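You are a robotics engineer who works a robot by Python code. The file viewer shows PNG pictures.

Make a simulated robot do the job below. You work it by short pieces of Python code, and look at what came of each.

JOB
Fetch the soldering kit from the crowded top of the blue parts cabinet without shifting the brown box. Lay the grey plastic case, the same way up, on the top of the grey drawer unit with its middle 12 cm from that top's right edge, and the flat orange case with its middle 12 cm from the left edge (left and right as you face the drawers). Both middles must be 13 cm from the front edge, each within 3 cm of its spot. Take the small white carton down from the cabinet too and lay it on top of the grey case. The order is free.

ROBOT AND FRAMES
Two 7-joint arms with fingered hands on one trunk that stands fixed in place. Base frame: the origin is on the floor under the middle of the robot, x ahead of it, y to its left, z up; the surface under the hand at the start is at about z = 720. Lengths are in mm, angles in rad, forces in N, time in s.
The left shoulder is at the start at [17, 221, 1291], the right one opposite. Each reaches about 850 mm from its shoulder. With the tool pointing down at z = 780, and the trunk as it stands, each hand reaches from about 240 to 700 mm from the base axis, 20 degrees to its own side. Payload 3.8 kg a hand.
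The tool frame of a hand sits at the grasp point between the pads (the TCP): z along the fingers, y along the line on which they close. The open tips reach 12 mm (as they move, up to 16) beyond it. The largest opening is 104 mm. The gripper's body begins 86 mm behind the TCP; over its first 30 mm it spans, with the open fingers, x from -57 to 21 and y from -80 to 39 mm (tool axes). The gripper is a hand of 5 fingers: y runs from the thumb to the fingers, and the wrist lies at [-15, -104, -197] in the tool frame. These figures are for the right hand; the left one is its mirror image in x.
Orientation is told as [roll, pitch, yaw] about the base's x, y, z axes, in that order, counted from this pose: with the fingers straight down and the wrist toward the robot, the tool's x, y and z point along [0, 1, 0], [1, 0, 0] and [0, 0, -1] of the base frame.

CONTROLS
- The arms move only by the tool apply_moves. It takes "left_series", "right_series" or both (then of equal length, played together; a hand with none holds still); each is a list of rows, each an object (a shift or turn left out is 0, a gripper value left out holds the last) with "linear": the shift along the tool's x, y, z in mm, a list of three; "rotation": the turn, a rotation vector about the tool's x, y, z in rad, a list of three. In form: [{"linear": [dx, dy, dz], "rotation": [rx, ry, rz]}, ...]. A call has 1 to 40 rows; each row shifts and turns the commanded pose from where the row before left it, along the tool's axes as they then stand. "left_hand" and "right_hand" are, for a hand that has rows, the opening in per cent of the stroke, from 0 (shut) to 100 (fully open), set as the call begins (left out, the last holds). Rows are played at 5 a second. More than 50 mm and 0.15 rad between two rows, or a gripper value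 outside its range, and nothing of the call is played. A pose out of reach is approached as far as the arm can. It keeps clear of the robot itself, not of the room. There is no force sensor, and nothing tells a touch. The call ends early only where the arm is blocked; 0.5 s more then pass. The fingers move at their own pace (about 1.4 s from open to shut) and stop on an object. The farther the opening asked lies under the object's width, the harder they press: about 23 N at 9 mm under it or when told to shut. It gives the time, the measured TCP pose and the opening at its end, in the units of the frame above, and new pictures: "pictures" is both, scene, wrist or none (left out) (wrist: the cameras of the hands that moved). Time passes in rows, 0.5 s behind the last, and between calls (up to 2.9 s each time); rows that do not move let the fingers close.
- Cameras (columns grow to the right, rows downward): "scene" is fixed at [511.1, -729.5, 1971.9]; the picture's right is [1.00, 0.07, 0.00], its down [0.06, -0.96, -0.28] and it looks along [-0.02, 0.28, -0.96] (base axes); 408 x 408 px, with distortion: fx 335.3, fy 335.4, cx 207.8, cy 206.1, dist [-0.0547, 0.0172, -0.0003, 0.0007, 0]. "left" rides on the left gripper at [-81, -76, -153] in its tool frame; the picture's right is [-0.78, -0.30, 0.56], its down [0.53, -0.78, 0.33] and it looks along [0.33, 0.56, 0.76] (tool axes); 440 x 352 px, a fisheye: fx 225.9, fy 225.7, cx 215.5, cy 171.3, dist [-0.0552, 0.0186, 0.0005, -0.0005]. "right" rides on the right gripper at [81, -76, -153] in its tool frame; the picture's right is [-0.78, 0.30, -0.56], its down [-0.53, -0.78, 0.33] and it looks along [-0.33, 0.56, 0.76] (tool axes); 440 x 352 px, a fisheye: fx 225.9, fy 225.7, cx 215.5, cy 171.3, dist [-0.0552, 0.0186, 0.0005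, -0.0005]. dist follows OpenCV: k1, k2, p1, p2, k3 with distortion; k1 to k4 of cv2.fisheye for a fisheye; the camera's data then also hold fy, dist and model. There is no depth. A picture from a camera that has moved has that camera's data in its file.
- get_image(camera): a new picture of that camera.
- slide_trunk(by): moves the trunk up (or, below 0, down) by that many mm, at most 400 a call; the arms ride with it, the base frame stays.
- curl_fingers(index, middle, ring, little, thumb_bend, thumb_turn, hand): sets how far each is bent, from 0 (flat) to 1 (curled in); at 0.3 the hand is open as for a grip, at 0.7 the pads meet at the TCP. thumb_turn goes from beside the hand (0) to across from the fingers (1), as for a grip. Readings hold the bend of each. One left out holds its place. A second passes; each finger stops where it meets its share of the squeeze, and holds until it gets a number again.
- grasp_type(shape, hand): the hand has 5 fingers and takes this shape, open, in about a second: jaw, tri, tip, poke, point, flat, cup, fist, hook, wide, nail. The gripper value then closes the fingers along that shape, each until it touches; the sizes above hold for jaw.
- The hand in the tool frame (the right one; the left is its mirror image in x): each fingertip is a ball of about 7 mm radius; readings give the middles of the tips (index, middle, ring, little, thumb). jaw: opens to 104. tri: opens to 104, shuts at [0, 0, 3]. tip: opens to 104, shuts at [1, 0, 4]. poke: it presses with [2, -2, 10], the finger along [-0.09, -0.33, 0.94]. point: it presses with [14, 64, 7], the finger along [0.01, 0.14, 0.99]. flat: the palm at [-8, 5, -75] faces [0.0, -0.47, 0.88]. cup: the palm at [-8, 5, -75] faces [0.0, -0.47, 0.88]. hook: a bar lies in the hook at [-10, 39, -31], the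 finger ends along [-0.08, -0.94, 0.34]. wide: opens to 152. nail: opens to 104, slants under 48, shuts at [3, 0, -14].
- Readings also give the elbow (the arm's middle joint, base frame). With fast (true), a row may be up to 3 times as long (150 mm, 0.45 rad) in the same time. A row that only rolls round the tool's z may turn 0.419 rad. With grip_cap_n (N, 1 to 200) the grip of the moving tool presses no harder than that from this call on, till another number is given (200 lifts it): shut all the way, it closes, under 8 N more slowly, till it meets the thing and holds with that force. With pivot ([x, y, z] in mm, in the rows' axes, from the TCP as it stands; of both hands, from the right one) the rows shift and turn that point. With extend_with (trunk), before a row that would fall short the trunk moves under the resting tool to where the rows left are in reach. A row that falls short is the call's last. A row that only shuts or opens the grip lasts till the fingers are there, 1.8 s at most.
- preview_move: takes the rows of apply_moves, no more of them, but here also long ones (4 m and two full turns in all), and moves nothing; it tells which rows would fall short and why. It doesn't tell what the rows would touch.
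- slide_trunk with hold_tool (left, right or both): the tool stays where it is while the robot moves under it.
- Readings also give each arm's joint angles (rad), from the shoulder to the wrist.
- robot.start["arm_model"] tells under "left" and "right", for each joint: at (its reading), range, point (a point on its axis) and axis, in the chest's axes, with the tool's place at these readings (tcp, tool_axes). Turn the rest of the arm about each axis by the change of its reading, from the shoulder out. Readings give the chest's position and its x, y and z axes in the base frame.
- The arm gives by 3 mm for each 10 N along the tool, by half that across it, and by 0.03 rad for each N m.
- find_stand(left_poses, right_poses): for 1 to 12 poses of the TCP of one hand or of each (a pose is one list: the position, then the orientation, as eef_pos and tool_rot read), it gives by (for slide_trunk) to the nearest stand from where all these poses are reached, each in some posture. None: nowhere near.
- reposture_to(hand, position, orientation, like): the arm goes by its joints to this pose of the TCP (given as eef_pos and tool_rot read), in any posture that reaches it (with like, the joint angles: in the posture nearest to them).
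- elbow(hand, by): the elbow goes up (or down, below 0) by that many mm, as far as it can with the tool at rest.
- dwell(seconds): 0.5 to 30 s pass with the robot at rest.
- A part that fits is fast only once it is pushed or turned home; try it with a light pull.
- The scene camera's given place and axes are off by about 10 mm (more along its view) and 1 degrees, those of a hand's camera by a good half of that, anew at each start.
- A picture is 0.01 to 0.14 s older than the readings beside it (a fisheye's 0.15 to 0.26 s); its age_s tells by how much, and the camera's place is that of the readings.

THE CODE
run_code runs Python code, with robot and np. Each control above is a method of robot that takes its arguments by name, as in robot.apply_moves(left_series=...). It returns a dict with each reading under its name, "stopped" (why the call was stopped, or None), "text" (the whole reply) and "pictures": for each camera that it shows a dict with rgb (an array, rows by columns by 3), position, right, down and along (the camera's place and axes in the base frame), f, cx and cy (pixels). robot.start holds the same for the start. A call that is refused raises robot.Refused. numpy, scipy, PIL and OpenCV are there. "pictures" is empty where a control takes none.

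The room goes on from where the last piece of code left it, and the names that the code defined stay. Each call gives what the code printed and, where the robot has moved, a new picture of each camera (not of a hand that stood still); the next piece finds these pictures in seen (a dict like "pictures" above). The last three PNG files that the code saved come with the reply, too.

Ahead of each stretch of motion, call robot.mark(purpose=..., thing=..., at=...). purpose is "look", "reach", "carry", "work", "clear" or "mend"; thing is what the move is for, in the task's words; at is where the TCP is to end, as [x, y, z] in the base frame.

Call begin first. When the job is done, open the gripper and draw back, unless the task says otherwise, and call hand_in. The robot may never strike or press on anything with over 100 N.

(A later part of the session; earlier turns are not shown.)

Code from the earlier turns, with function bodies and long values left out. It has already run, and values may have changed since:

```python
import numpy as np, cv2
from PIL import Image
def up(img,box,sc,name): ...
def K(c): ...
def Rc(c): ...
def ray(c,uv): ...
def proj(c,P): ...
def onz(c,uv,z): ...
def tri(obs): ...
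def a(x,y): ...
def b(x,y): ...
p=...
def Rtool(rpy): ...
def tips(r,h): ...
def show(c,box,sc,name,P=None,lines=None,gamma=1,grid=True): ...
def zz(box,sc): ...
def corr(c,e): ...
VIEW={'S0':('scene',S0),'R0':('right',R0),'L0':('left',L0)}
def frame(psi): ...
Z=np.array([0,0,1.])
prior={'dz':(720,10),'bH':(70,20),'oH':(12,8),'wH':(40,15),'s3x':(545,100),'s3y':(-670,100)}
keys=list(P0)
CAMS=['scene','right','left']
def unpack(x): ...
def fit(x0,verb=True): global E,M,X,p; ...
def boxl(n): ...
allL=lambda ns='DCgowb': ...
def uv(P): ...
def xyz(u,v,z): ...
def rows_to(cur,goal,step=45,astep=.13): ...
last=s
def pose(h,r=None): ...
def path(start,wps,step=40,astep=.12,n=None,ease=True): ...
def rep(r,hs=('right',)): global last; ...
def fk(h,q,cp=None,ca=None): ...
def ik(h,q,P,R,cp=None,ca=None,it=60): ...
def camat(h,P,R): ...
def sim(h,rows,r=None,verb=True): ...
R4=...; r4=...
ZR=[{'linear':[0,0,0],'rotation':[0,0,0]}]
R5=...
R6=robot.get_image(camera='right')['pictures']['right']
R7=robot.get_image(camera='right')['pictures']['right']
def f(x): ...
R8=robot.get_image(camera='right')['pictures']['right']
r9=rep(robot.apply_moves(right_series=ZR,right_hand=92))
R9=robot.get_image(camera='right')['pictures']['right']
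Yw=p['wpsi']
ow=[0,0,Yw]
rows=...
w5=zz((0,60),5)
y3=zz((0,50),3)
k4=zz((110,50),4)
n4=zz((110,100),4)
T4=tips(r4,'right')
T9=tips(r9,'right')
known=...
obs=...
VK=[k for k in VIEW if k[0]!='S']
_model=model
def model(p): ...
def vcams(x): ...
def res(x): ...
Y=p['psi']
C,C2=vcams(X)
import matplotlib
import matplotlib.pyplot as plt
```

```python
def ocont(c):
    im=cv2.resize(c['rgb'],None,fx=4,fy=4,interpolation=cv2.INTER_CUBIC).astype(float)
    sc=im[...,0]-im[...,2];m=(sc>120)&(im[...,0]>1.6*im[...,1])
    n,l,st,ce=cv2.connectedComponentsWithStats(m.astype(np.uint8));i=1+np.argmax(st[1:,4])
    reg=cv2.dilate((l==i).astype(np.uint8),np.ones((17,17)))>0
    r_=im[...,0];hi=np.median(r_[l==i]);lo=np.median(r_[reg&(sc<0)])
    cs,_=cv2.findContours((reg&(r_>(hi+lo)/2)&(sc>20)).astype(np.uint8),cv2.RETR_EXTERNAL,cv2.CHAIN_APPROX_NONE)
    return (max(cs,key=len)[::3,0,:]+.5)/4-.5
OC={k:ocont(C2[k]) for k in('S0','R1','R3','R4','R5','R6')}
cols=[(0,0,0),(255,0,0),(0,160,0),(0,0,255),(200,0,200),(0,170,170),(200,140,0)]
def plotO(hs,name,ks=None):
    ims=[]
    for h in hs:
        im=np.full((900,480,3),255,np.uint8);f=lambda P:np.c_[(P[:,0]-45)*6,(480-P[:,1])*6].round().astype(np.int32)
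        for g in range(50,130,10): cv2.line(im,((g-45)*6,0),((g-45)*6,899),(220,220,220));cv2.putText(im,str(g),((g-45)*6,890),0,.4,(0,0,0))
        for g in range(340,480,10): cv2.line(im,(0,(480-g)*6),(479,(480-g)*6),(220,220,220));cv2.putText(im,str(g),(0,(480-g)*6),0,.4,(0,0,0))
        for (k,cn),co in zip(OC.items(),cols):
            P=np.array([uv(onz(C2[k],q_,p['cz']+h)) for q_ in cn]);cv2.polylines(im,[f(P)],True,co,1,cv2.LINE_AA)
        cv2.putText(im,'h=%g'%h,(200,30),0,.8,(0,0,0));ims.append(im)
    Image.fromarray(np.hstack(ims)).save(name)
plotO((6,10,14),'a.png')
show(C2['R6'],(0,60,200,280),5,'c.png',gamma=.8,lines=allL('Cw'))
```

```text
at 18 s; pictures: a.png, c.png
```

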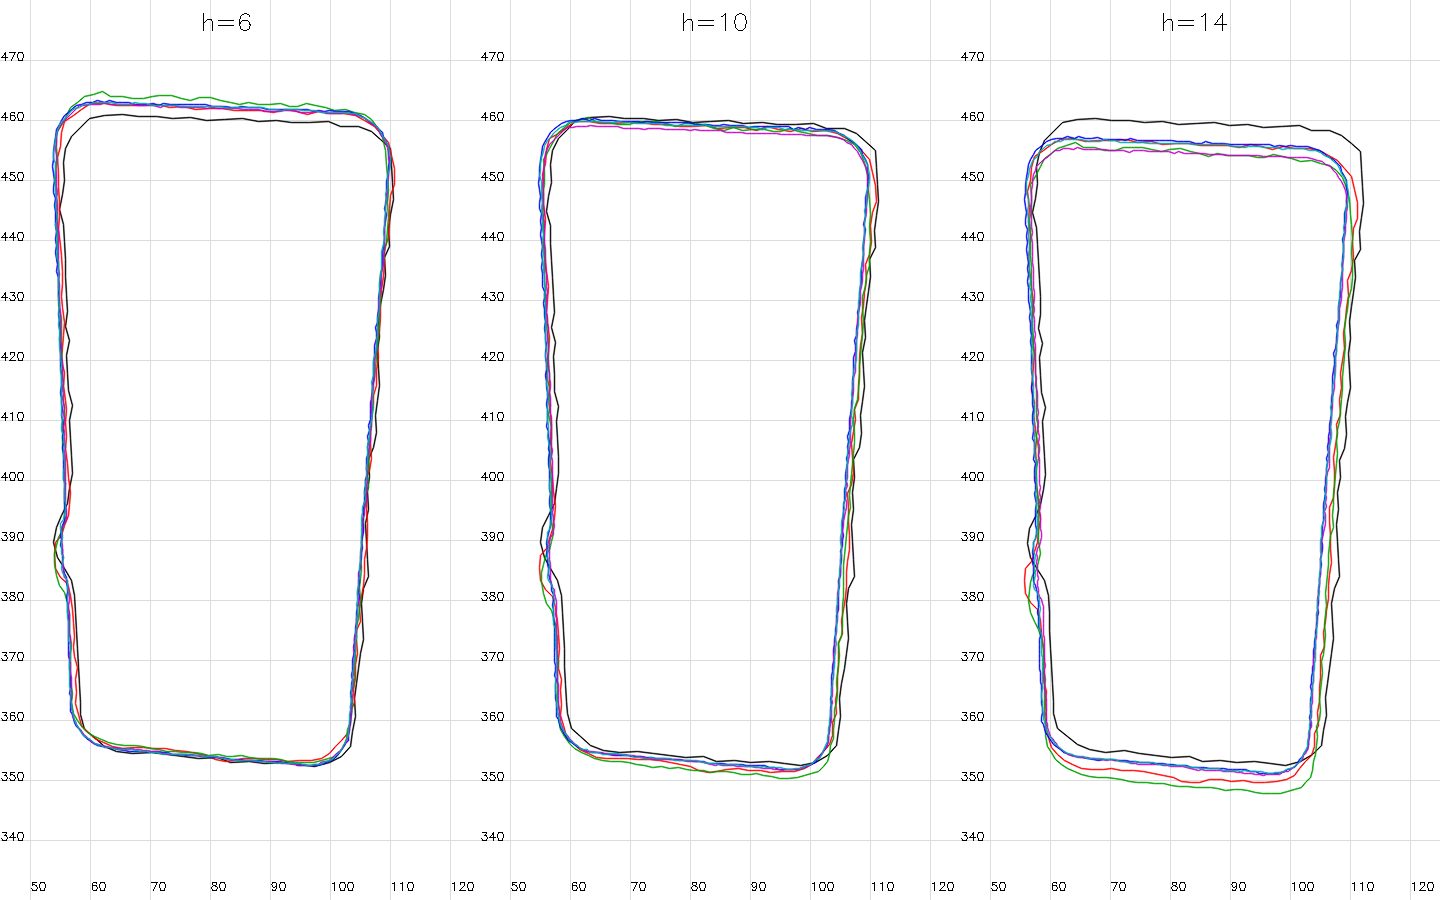

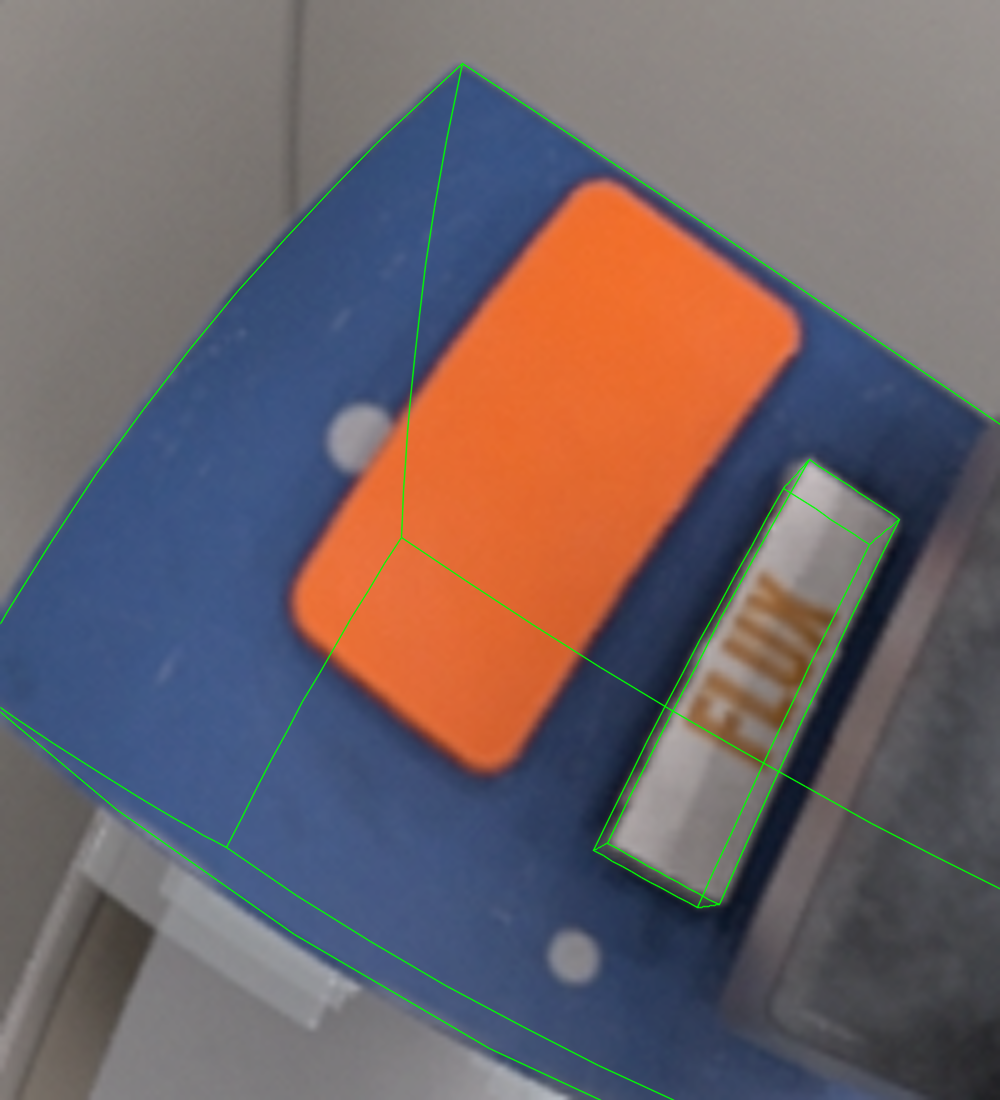

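```python
for t in ((220,142,950),(200,152,980),(190,160,1000),(170,170,960),(150,180,980)):
    c=camat('right',xyz(*t),Rtool([0,0,Y]));print(t,uv(c['position']),proj(c,[xyz(57,354,1026),xyz(103,352,1026),xyz(132,351,1031),xyz(55,460,1026)]).tolist())
c9=C2['R9']
for h in (p['dz']+p['gH'],):
    print([uv(onz(c9,n4(*x),h)) for x in((420,118),(172,652),(560,806),(684,335))])
```

```text
(220, 142, 950) [ 140.7   71.3 1090.7] [[201.78160670478758, -36.88037251525287], [231.78112318770854, -17.460783097970733], [253.44812093782616, -6.048047915682645], [224.3422094507208, -38.39127309007168]]
(200, 152, 980) [ 120.7   81.3 1120.7] [[198.63981674649906, -11.054432606330607], [228.15680555708565, 9.476191676980392], [249.29185652510552, 21.33564251450997], [221.78908430399144, -19.333360831031]]
(190, 160, 1000) [ 110.7   89.3 1140.7] [[194.1442695980108, 5.550546268575971], [223.3159007330716, 26.46706083886653], [244.1189533283154, 38.41048874226695], [218.2298948824957, -7.245540327779111]]
(170, 170, 960) [  90.7   99.3 1100.7] [[223.61034738045524, -7.510943348923462], [255.74069186310118, 17.132020058238083], [278.11908238062415, 31.476329120135063], [241.72388967099005, -16.404914260312296]]
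(150, 180, 980) [  70.7  109.3 1120.7] [[224.98998869666815, 16.077433438236937], [256.5615198100803, 41.64817361950844], [278.2894498424021, 56.18962878515609], [242.74114114006383, 0.43570434269096836]]
[array([261.3, 185.2, 748.1]), array([258.4,  72. , 748.1]), array([339.3,  69.9, 748.1]), array([343.1, 181.7, 748.1])]
at 18 s; pictures: none, as the robot has not moved
```

```python
Yw=p['wpsi'];ow=[0,0,Yw]
robot.mark(purpose='reach',thing='small white carton',at=list(map(float,xyz(131,390,1033))))
rows=path(pose('right'),[(xyz(289,130,800),[0,0,Y]),(xyz(160,172,1000),ow)],step=42)
r10=rep(robot.apply_moves(right_series=rows))
R10=robot.get_image(camera='right')['pictures']['right'];S10=robot.get_image(camera='scene')['pictures']['scene']
c=corr(R10,E['right'])
show(c,(195,0,305,90),10,'a.png',gamma=.75)
show(c,(195,0,305,90),10,'b.png',gamma=.75,lines=allL('Cw')+[(xyz(57,354.5,p['cz']+h),xyz(103,352.5,p['cz']+h)) for h in(0,10)])
```

```text
t 20.7 stopped None
right uv [ 159.6  172.2 1000.6] [474.8, -475.6, 1000.6] [0.0, 0.003, -0.786] w 139.9 elbow uv [ 467.9  -82.8 1163.5] q [0.581, 1.539, -0.351, 1.96, 0.99, -1.438, 1.196] 
 bend [0.19, 0.2, 0.18, 0.07, 0.0, 1.0] [[6.0, 77.4, -10.0], [-10.8, 76.4, -8.0], [-28.2, 77.5, -12.4], [-44.1, 72.2, -32.0], [-0.6, -78.3, -9.0]]
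at 21 s; pictures: scene, right, a.png, b.png
```

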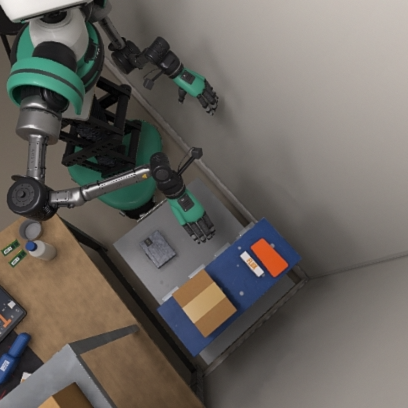

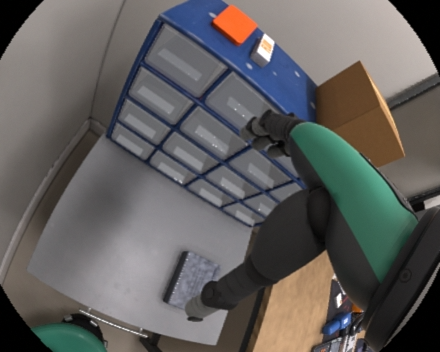

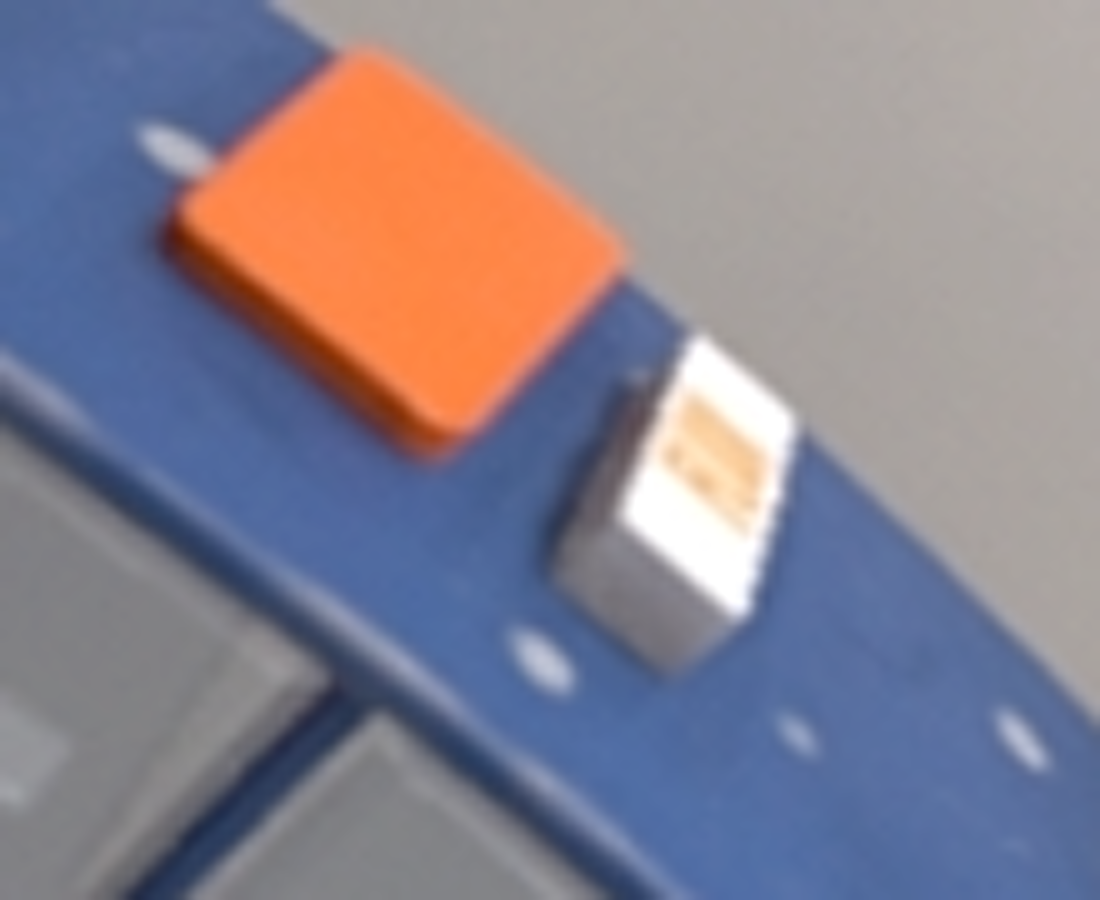

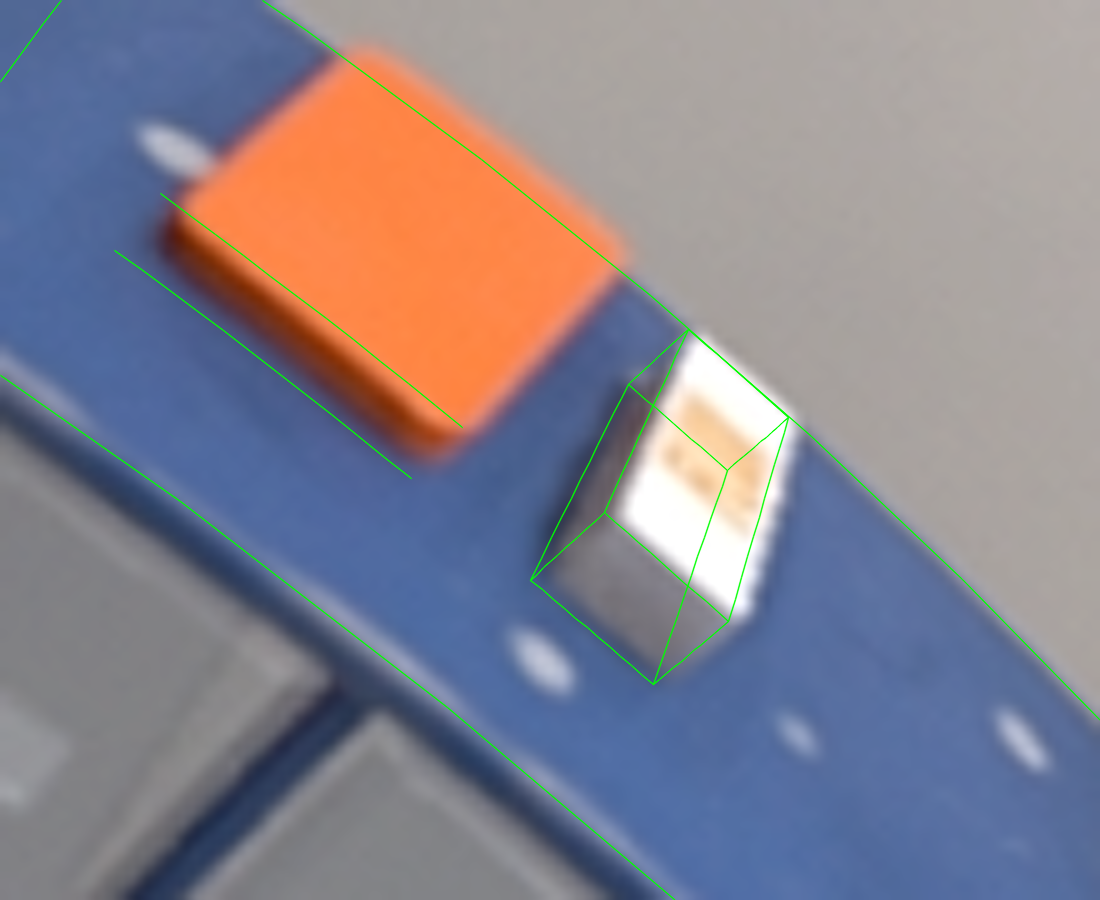

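```python
def addview(k,cam,c):
    global X
    VIEW[k]=(cam,c)
    if k[0]!='S' and k not in VK: VK.append(k);X=np.r_[X,np.zeros(6)]
addview('R10','right',R10);z10=zz((195,0),10)
obs+=[('R10','s1',z10(542,661),.3),('R10','s2',z10(180,152),.4),('R10','wFL',z10(619,519),.5),('R10','wFR',z10(741,622),.5),('R10','wBL',z10(699,331),.5),('R10','wBR',z10(803,418),.5),('R10','wFLb',z10(549,574),.6),('R10','wFRb',z10(668,680),.6),
('R10','CFL',(159.3,14.5),.8),('R10','DFL',(27.3,269.5),1),('R10','CFLb',(105.3,136),.8)]
fit(X,False)
print({k:round(p[k],3) for k in p})
U,V=frame(p['psi']);O=M['DFL']*[1,1,0];Y=p['psi'];C,C2=vcams(X)
for n in 'Cwb': print(n,[uv(M[n+k]) for k in('FL','FR','BR','BL')])
for n in CAMS: print(n,E[n][:3],np.degrees(E[n][3:]))
OC['R10']=ocont(C2['R10'])
plotO((6,8,10),'a.png')
show(C2['R10'],(195,0,305,90),10,'b.png',gamma=.75,lines=allL('Cw'))
for x in((300,317),(280,345)): print([uv(onz(C2['R10'],z10(*x),p['cz']+h)) for h in(0,2,4,6,8)])
```

```text
{'psi': np.float64(-0.785), 'dx': np.float64(465.386), 'dy': np.float64(-241.635), 'dz': np.float64(719.297), 'dW': np.float64(419.079), 'dD': np.float64(551.457), 'cpsi': np.float64(-0.782), 'cx': np.float64(678.956), 'cy': np.float64(-469.11), 'cz': np.float64(1017.622), 'cW': np.float64(399.916), 'cD': np.float64(158.93), 's1x': np.float64(612.358), 's1y': np.float64(-566.099), 's2x': np.float64(706.273), 's2y': np.float64(-552.15), 's3x': np.float64(565.12), 's3y': np.float64(-686.886), 'spx': np.float64(430.711), 'spy': np.float64(-499.434), 'gx': np.float64(612.118), 'gy': np.float64(-652.947), 'gpsi': np.float64(-0.788), 'gL': np.float64(116.415), 'gW': np.float64(85.665), 'gH': np.float64(29.229), 'lx': np.float64(575.467), 'ly': np.float64(-633.215), 'ox': np.float64(692.615), 'oy': np.float64(-587.812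), 'opsi': np.float64(-0.809), 'oL': np.float64(107.093), 'oW': np.float64(50.162), 'oH': np.float64(9.343), 'wx': np.float64(648.236), 'wy': np.float64(-610.414), 'wpsi': np.float64(-0.789), 'wL': np.float64(77.823), 'wW': np.float64(20.038), 'wH': np.float64(13.579), 'bx': np.float64(522.441), 'by': np.float64(-725.326), 'bpsi': np.float64(-0.809), 'bL': np.float64(130.122), 'bW': np.float64(99.726), 'bH': np.float64(99.036)}
C [array([  10.1,  311.9, 1017.6]), array([ 410. ,  313. , 1017.6]), array([ 409.5,  472. , 1017.6]), array([   9.6,  470.8, 1017.6])]
w [array([ 121.6,  351.1, 1031.2]), array([ 141.6,  351. , 1031.2]), array([ 142. ,  428.8, 1031.2]), array([ 121.9,  428.9, 1031.2])]
b [array([ 250.5,  318.3, 1116.7]), array([ 350.2,  315.9, 1116.7]), array([ 353.4,  446. , 1116.7]), array([ 253.7,  448.4, 1116.7])]
scene [0.  6.2 6.6] [ 0.4  1.2 -0.9]
right [-4.5  1.2 13.8] [-1.1 -0.4 -0. ]
left [-7.1 -1.9 -6.2] [ 0.1 -0.5  0. ]
[array([  77.8,  367.8, 1017.6]), array([  77.8,  363.4, 1019.6]), array([  77.9,  359. , 1021.6]), array([  77.9,  354.7, 1023.6]), array([  78. ,  350.3, 1025.6])]
[array([  78.4,  357.2, 1017.6]), array([  78.4,  353. , 1019.6]), array([  78.4,  348.8, 1021.6]), array([  78.5,  344.6, 1023.6]), array([  78.5,  340.4, 1025.6])]
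at 21 s; pictures: a.png, b.png
```

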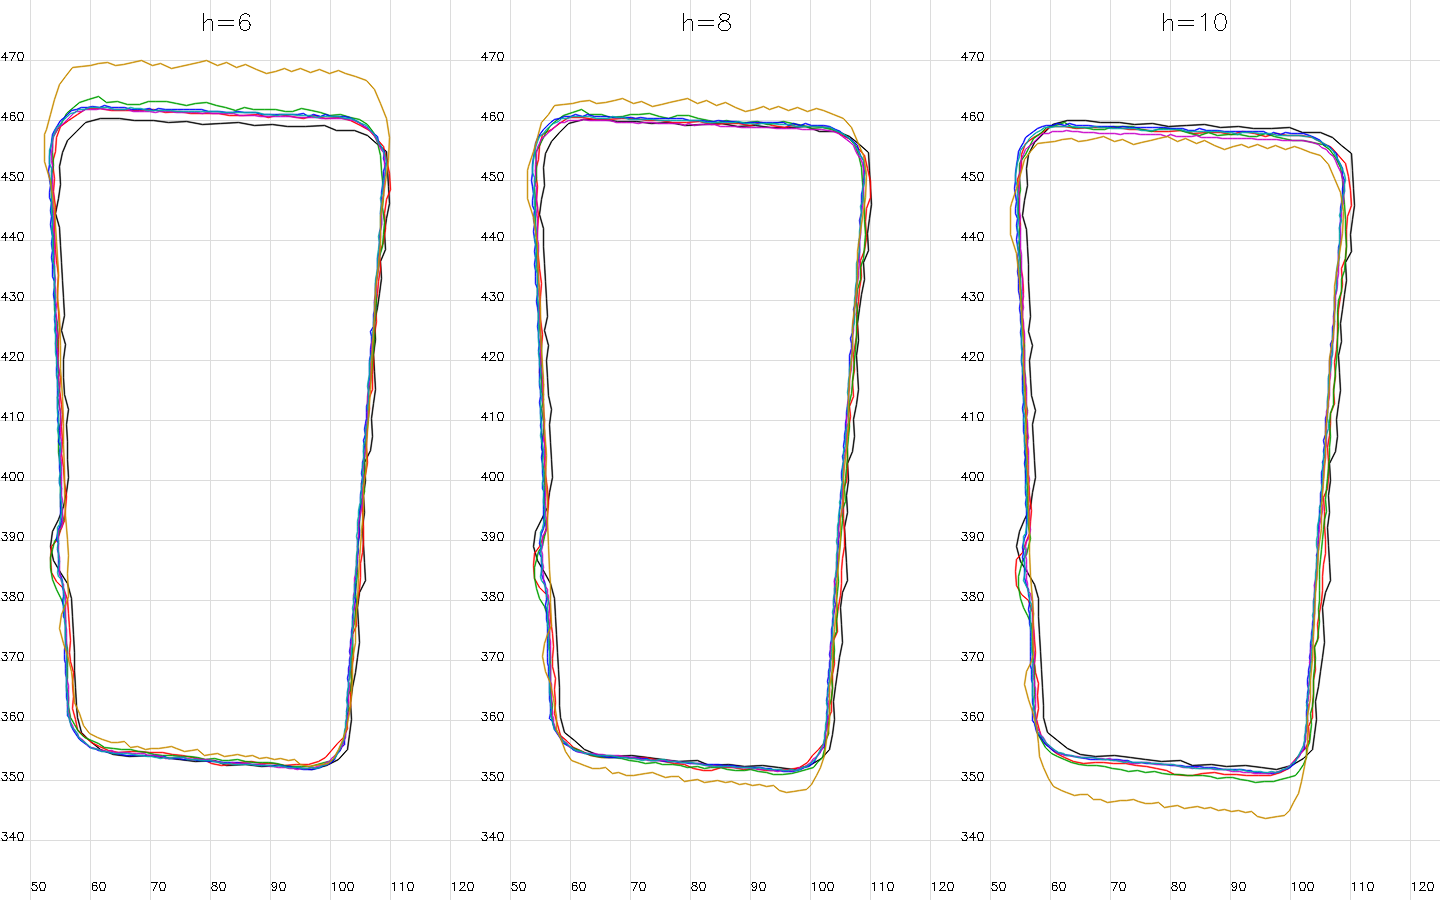

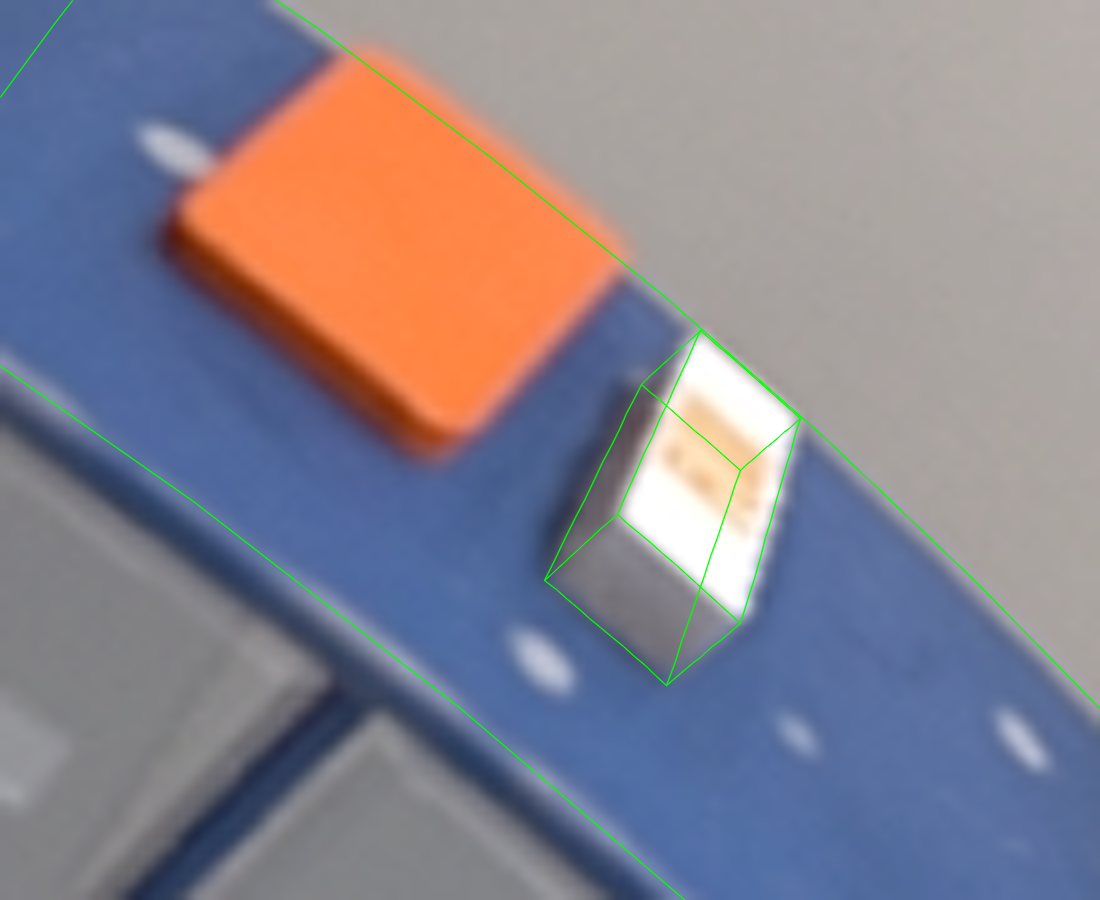

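```python
Yw=p['wpsi'];ow=[0,0,Yw]
rows=path(pose('right'),[(xyz(150,210,1056),ow),(xyz(136,310,1068),ow),(xyz(130.3,390,1052),ow)],step=36)
q,_,_=sim('right',rows)
pv=robot.preview_move(right_series=rows);print(pv['text'])
if pv['text'].startswith('every'):
    r11=rep(robot.apply_moves(right_series=rows,right_hand=62))
    R11=robot.get_image(camera='right')['pictures']['right']
    c=corr(R11,E['right']);T=tips(last,'right');print([uv(t) for t in T])
    show(c,(130,110,310,320),5,'a.png',gamma=.75)
    show(c,(130,110,310,320),5,'b.png',gamma=.75,lines=allL('w'),P=T)
```

```text
[ 156.4  180.8 1022. ] [0.65, 1.45, -0.32, 1.91, 0.96, -1.53, 1.11] 0.0 elbow [ 453.4  -75.1 1143.6] wrist [ 171.2   76.7 1219.4]
[ 151.7  201.7 1051.5] [0.82, 1.3, -0.33, 1.8, 0.87, -1.66, 0.98] 0.0 elbow [ 424.9  -60.4 1119.5] wrist [ 166.3   97.3 1248.7]
[ 146.5  229.4 1060.7] [0.95, 1.2, -0.38, 1.66, 0.79, -1.68, 0.87] 0.0 elbow [ 398.3  -49.  1109.8] wrist [ 161.   124.9 1257.9]
[ 141.2  265.8 1065.8] [1.09, 1.1, -0.44, 1.48, 0.71, -1.65, 0.76] 0.0 elbow [ 367.2  -37.8 1107.8] wrist [ 155.8  161.3 1262.9]
[ 136.7  303.9 1067.9] [1.22, 1.0, -0.5, 1.26, 0.63, -1.59, 0.65] 0.0 elbow [ 334.8  -28.5 1114.1] wrist [ 151.2  199.4 1265.1]
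[ 133.3  339.1 1065.5] [1.35, 0.9, -0.54, 1.01, 0.57, -1.51, 0.55] 0.0 elbow [ 303.   -22.3 1127.1] wrist [ 147.9  234.6 1262.7]
[ 131.   374.2 1057.1] [1.51, 0.78, -0.59, 0.69, 0.5, -1.37, 0.44] 0.0 elbow [ 264.9  -19.6 1151.9] wrist [ 145.6  269.7 1254.3]
[ 130.3  390.  1052. ] [1.63, 0.7, -0.62, 0.42, 0.46, -1.25, 0.36] 0.0 elbow [ 238.2  -22.2 1177.8] wrist [ 144.8  285.5 1249.2]
every row is in reach
right fingertips at the last pose, as now bent (base frame): [[707.0, -660.0, 1061.0], [694.0, -672.0, 1060.0], [682.0, -684.0, 1064.0], [668.0, -693.0, 1084.0], [594.0, -554.0, 1061.0]]
t 22.8 stopped None
right uv [ 130.8  388.1 1051.8] [647.6, -608.4, 1051.8] [-0.004, 0.004, -0.794] w 94.8 elbow uv [ 239.2  -22.1 1175.3] q [1.627, 0.691, -0.597, 0.433, 0.442, -1.265, 0.365] 
 bend [0.33, 0.34, 0.34, 0.34, 0.34, 0.98] [[6.0, 54.3, 4.1], [-10.4, 54.0, 4.7], [-27.0, 55.6, -0.2], [-43.1, 53.7, -17.0], [0.1, -54.6, 3.1]]
[array([ 125.3,  442.4, 1047.5]), array([ 141.7,  442. , 1046.9]), array([ 158.3,  443.4, 1051.9]), array([ 174.3,  441.4, 1068.8]), array([ 130.2,  333.5, 1048.9])]
at 23 s; pictures: scene, right, a.png, b.png
```

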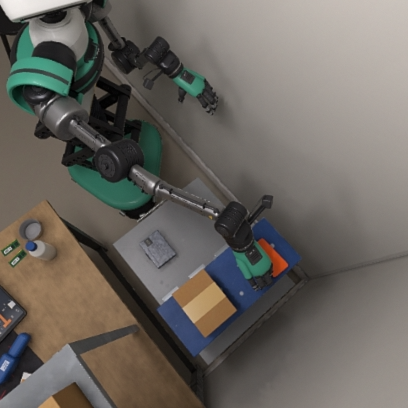

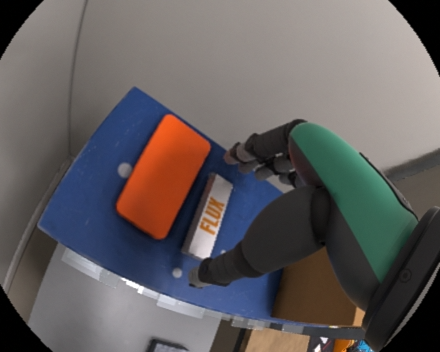

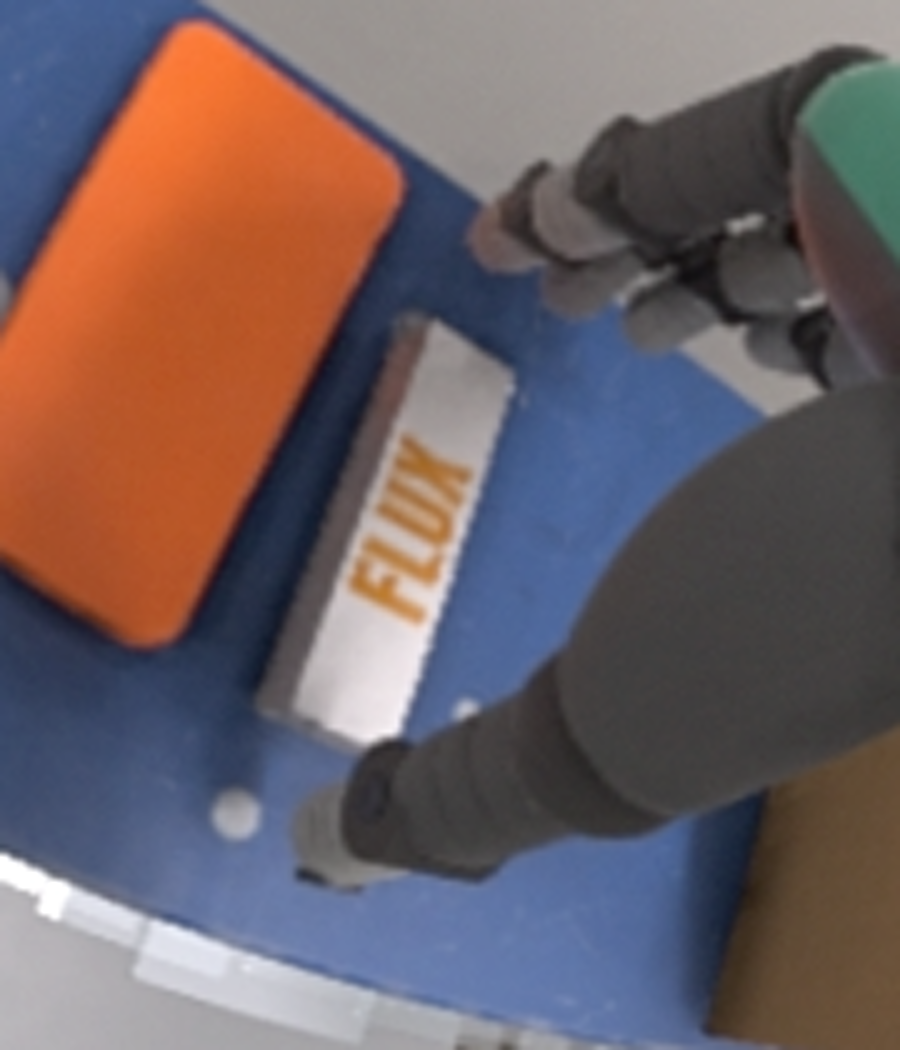

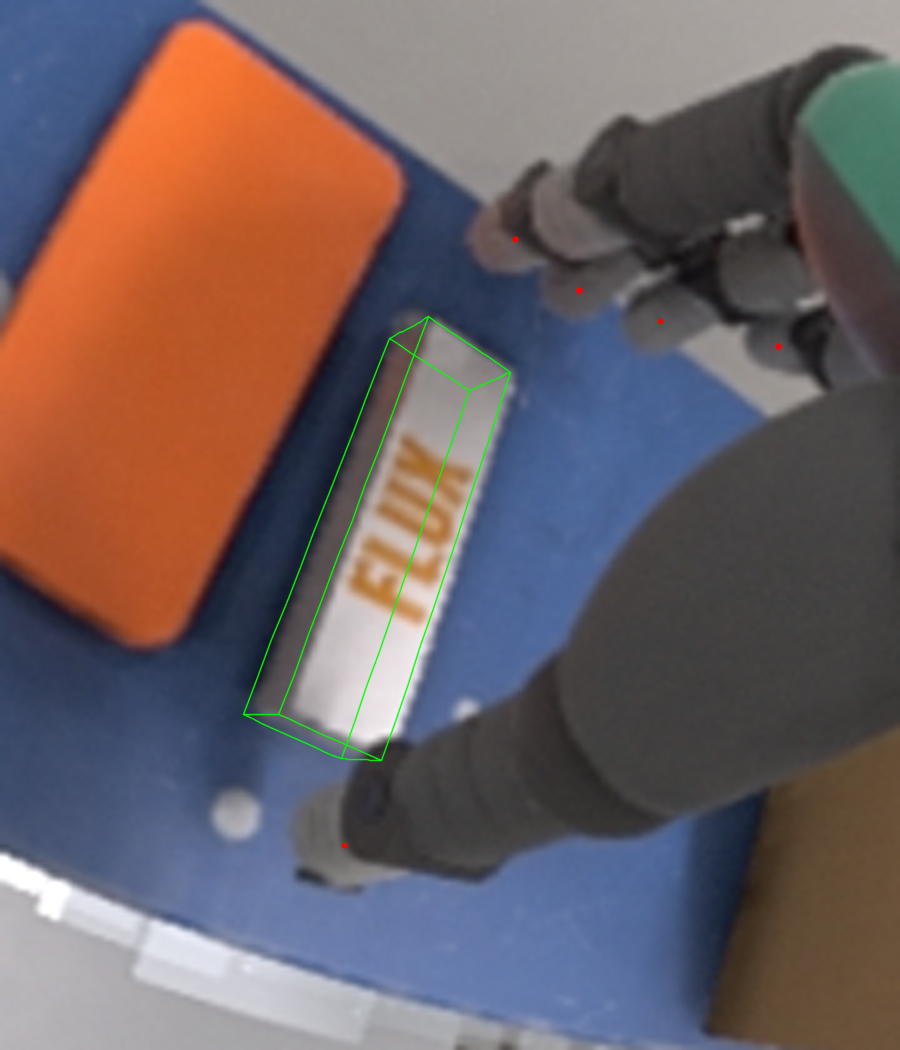

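```python
rows=path(pose('right'),[(xyz(131.3,390.5,1032),[0,-.008,Yw])],step=9)
r=rep(robot.apply_moves(right_series=rows));print([uv(t) for t in tips(last,'right')])
if r['stopped'] is None:
    r12=rep(robot.apply_moves(right_series=ZR,right_hand=41,grip_cap_n=12))
    R12=robot.get_image(camera='right')['pictures']['right']
    c=corr(R12,E['right']);T=tips(last,'right');print([uv(t) for t in T])
    show(c,(130,110,310,320),5,'a.png',gamma=.75)
```

```text
t 23.9 stopped None
right uv [ 131.9  391.8 1031.3] [649.5, -611.8, 1031.3] [-0.002, -0.012, -0.786] w 94.8 elbow uv [ 247.8  -23.3 1160.4] q [1.557, 0.714, -0.581, 0.485, 0.457, -1.236, 0.38] 
 bend [0.33, 0.34, 0.34, 0.34, 0.34, 0.98] [[6.0, 54.3, 4.1], [-10.4, 54.0, 4.7], [-27.0, 55.6, -0.2], [-43.1, 53.7, -17.0], [0.1, -54.6, 3.1]]
[array([ 126. ,  446.2, 1027.8]), array([ 142.4,  445.9, 1027.3]), array([ 158.9,  447.4, 1032.2]), array([ 175. ,  445.3, 1049. ]), array([ 131.7,  337.3, 1027.5])]
t 25.2 stopped None
right uv [ 132.2  392.  1031.3] [649.4, -612.2, 1031.3] [-0.002, -0.012, -0.786] w 69.5 elbow uv [ 247.8  -23.3 1160.4] q [1.557, 0.714, -0.581, 0.485, 0.457, -1.236, 0.38] 
 bend [0.42, 0.42, 0.46, 0.46, 0.44, 0.99] [[5.4, 44.4, 4.2], [-10.5, 43.9, 3.6], [-26.9, 37.9, -1.0], [-43.0, 39.6, -11.5], [0.3, -43.0, 4.0]]
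[array([ 126.9,  436.5, 1027.6]), array([ 142.8,  436. , 1028.2]), array([ 159.2,  429.9, 1032.8]), array([ 175.3,  431.4, 1043.4]), array([ 131.9,  349.1, 1026.8])]
at 25 s; pictures: scene, right, a.png
```

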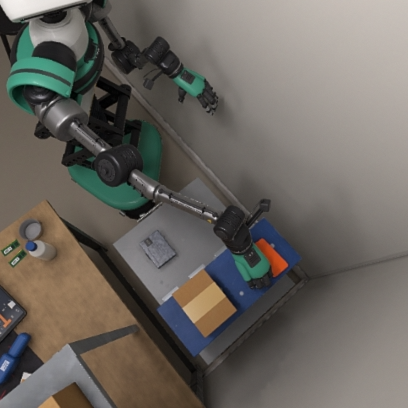

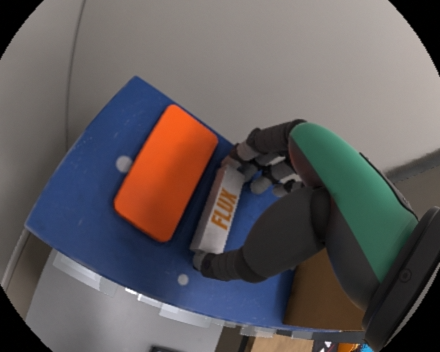

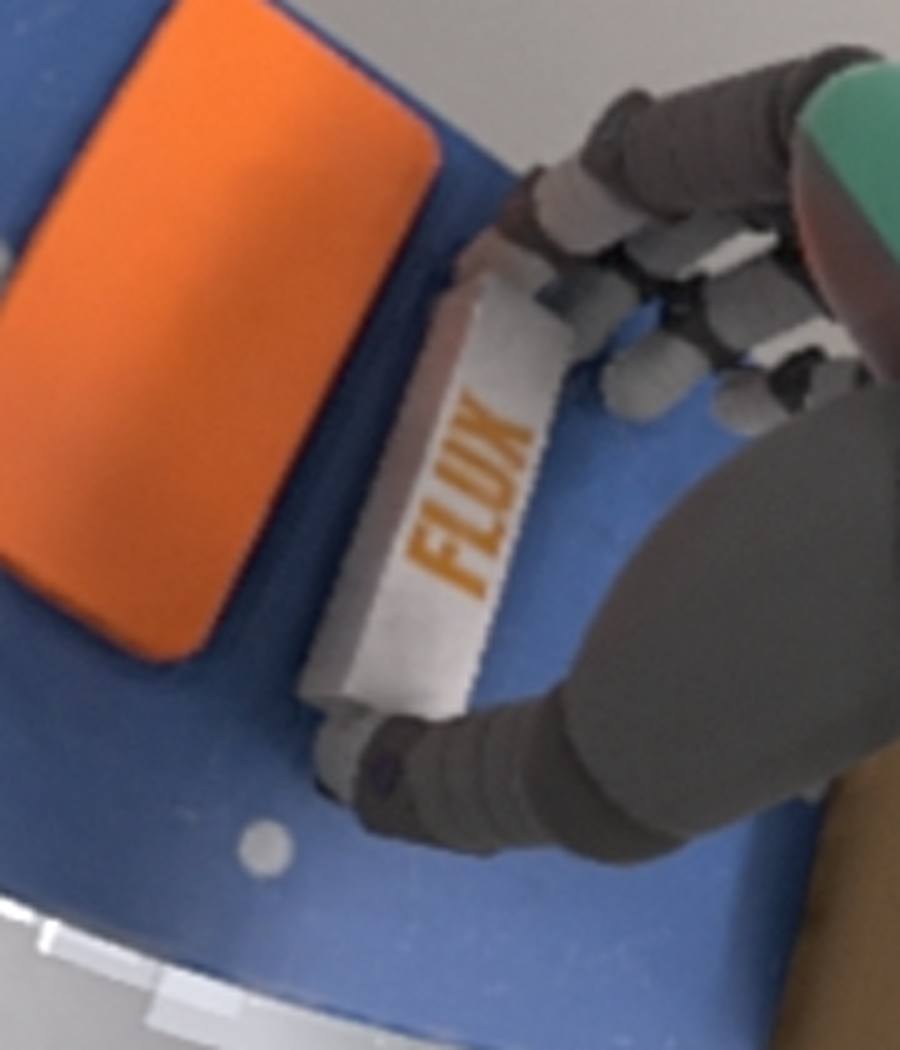

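```python
robot.mark(purpose='carry',thing='small white carton',at=list(map(float,xyz(297,127,761))))
ow=[0,-.01,Yw]
r=rep(robot.apply_moves(right_series=path(pose('right'),[(xyz(132,388,1058),ow)],step=12)))
R13=robot.get_image(camera='right')['pictures']['right']
show(R13,(130,110,310,320),5,'a.png',gamma=.75)
ft=np.array(r['right_fingertips']);gap=ft[:2,1].mean()-ft[4,1];print(gap)
d=np.abs(R13['rgb'][195:240,205:228].astype(float).mean()-R12['rgb'][195:240,205:228].astype(float).mean());print(d)
if gap>84 and d<30:
    rows=path(pose('right'),[(xyz(138,300,1062),ow),(xyz(170,205,1025),ow),(xyz(255,145,900),ow),(xyz(297,126,785),ow)],step=38)
    pv=robot.preview_move(right_series=rows);print(pv['text'])
    if pv['text'].startswith('every'):
        r14=rep(robot.apply_moves(right_series=rows))
        R14=robot.get_image(camera='right')['pictures']['right']
        show(R14,(130,110,310,320),5,'b.png',gamma=.75)
```

```text
t 26.5 stopped None
right uv [ 131.4  387.9 1059.3] [647.0, -608.7, 1059.3] [-0.001, -0.012, -0.785] w 71.0 elbow uv [ 246.   -21.8 1173.3] q [1.602, 0.714, -0.583, 0.497, 0.443, -1.285, 0.37] 
 bend [0.42, 0.42, 0.46, 0.47, 0.43, 0.99] [[5.4, 44.4, 4.2], [-10.5, 43.9, 3.6], [-26.9, 37.9, -1.0], [-43.0, 39.6, -11.5], [0.3, -43.0, 4.0]]
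87.15
8.159420289855078
every row is in reach
right fingertips at the last pose, as now bent (base frame): [[381.0, -565.0, 781.0], [369.0, -577.0, 781.0], [353.0, -584.0, 784.0], [343.0, -597.0, 796.0], [316.0, -507.0, 781.0]]
t 29.8 stopped None
right uv [293.6 125.4 783.1] [346.7, -538.0, 783.1] [0.006, -0.009, -0.795] w 72.6 elbow uv [ 492.2 -116.6 1219. ] q [0.504, 1.84, -1.173, 2.021, 0.463, -0.691, 1.862] 
 bend [0.42, 0.42, 0.47, 0.47, 0.43, 0.99] [[5.8, 43.0, 3.7], [-11.0, 42.2, 3.6], [-26.9, 37.9, -1.0], [-43.0, 39.6, -11.5], [0.4, -42.4, 3.2]]
at 30 s; pictures: scene, right, a.png, b.png
```

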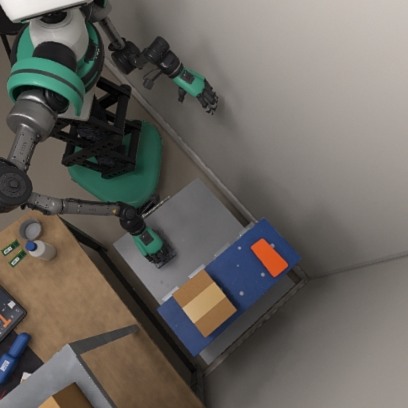

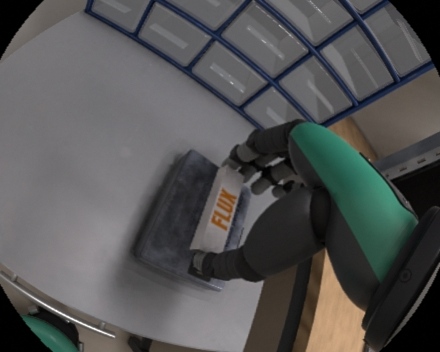

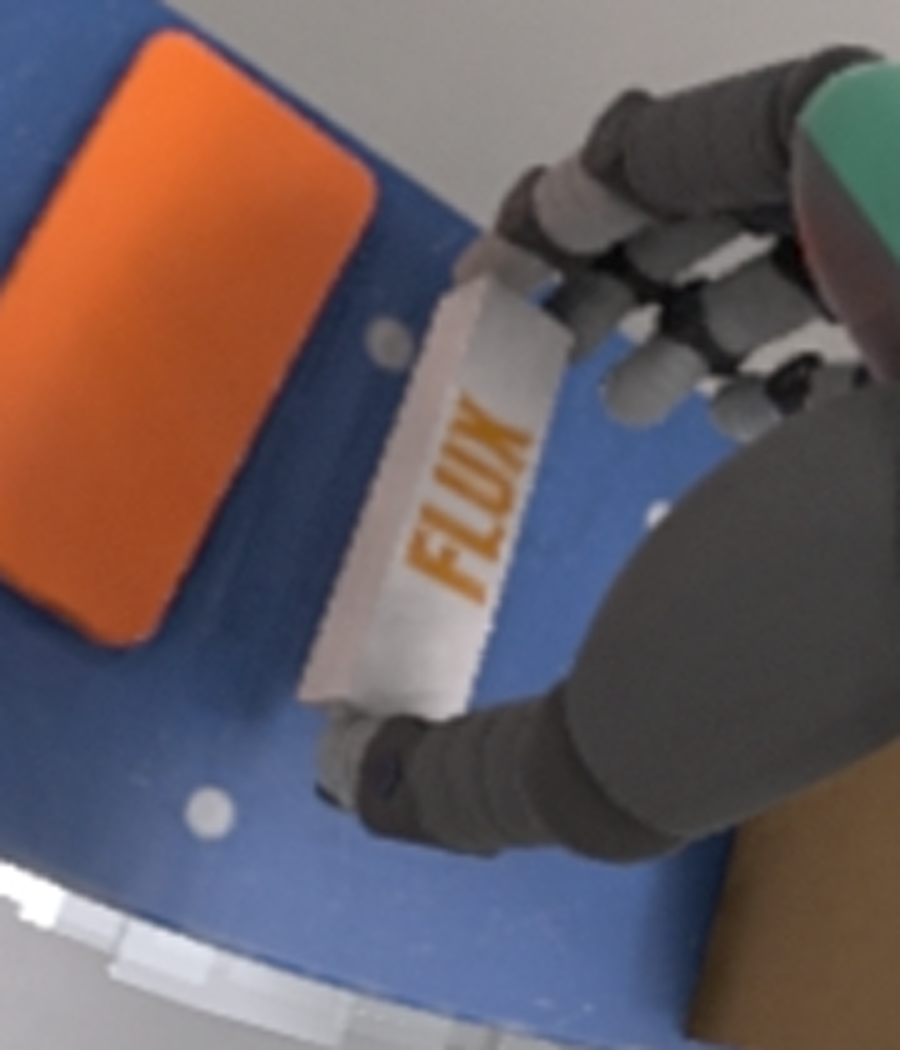

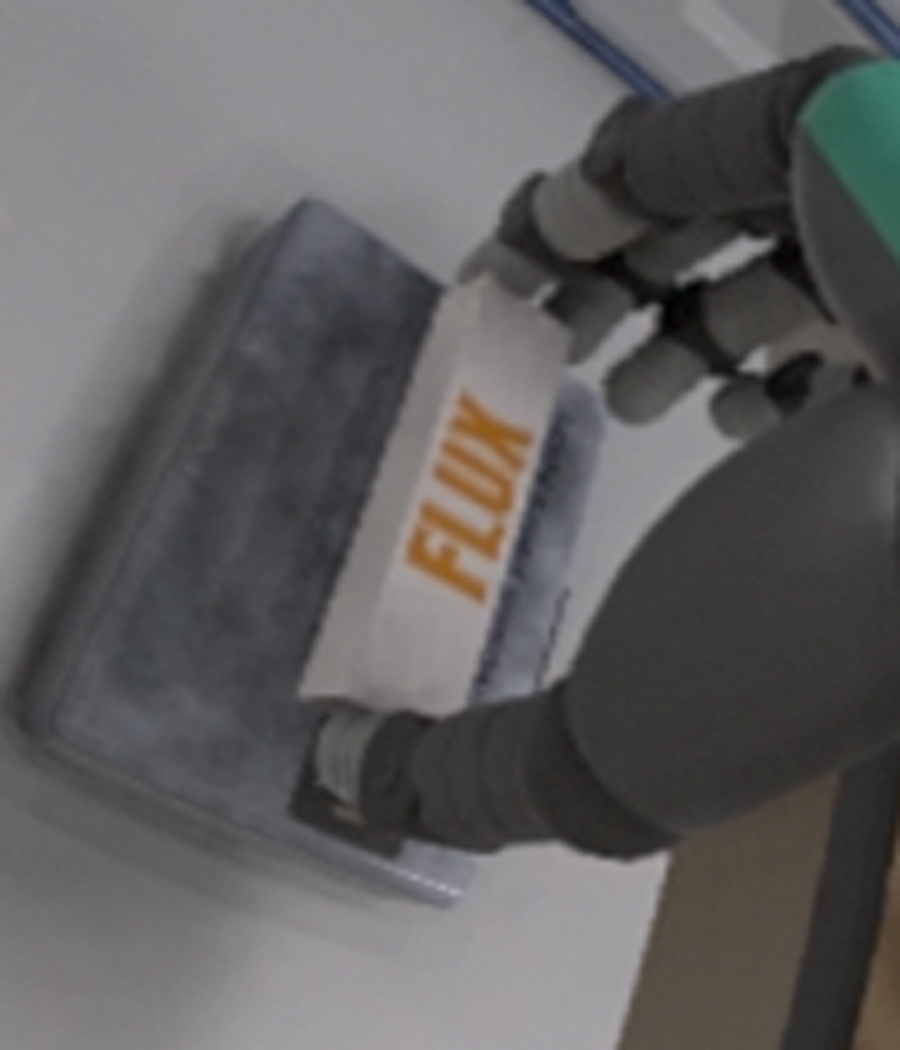

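```python
rows=path(pose('right'),[(xyz(297.5,127,761.5),ow)],step=8)
r=rep(robot.apply_moves(right_series=rows))
R15=robot.get_image(camera='right')['pictures']['right']
show(R15,(130,110,310,320),5,'a.png',gamma=.65)
```

```text
t 30.8 stopped None
right uv [297.1 126.8 762.5] [345.2, -541.5, 762.5] [0.004, -0.008, -0.794] w 72.6 elbow uv [ 490.1 -109.1 1205. ] q [0.494, 1.791, -1.199, 1.972, 0.405, -0.679, 1.897] 
 bend [0.42, 0.42, 0.47, 0.47, 0.43, 0.99] [[5.8, 43.0, 3.7], [-11.0, 42.2, 3.6], [-26.9, 37.9, -1.0], [-43.0, 39.6, -11.5], [0.4, -42.4, 3.2]]
at 31 s; pictures: scene, right, a.png
```

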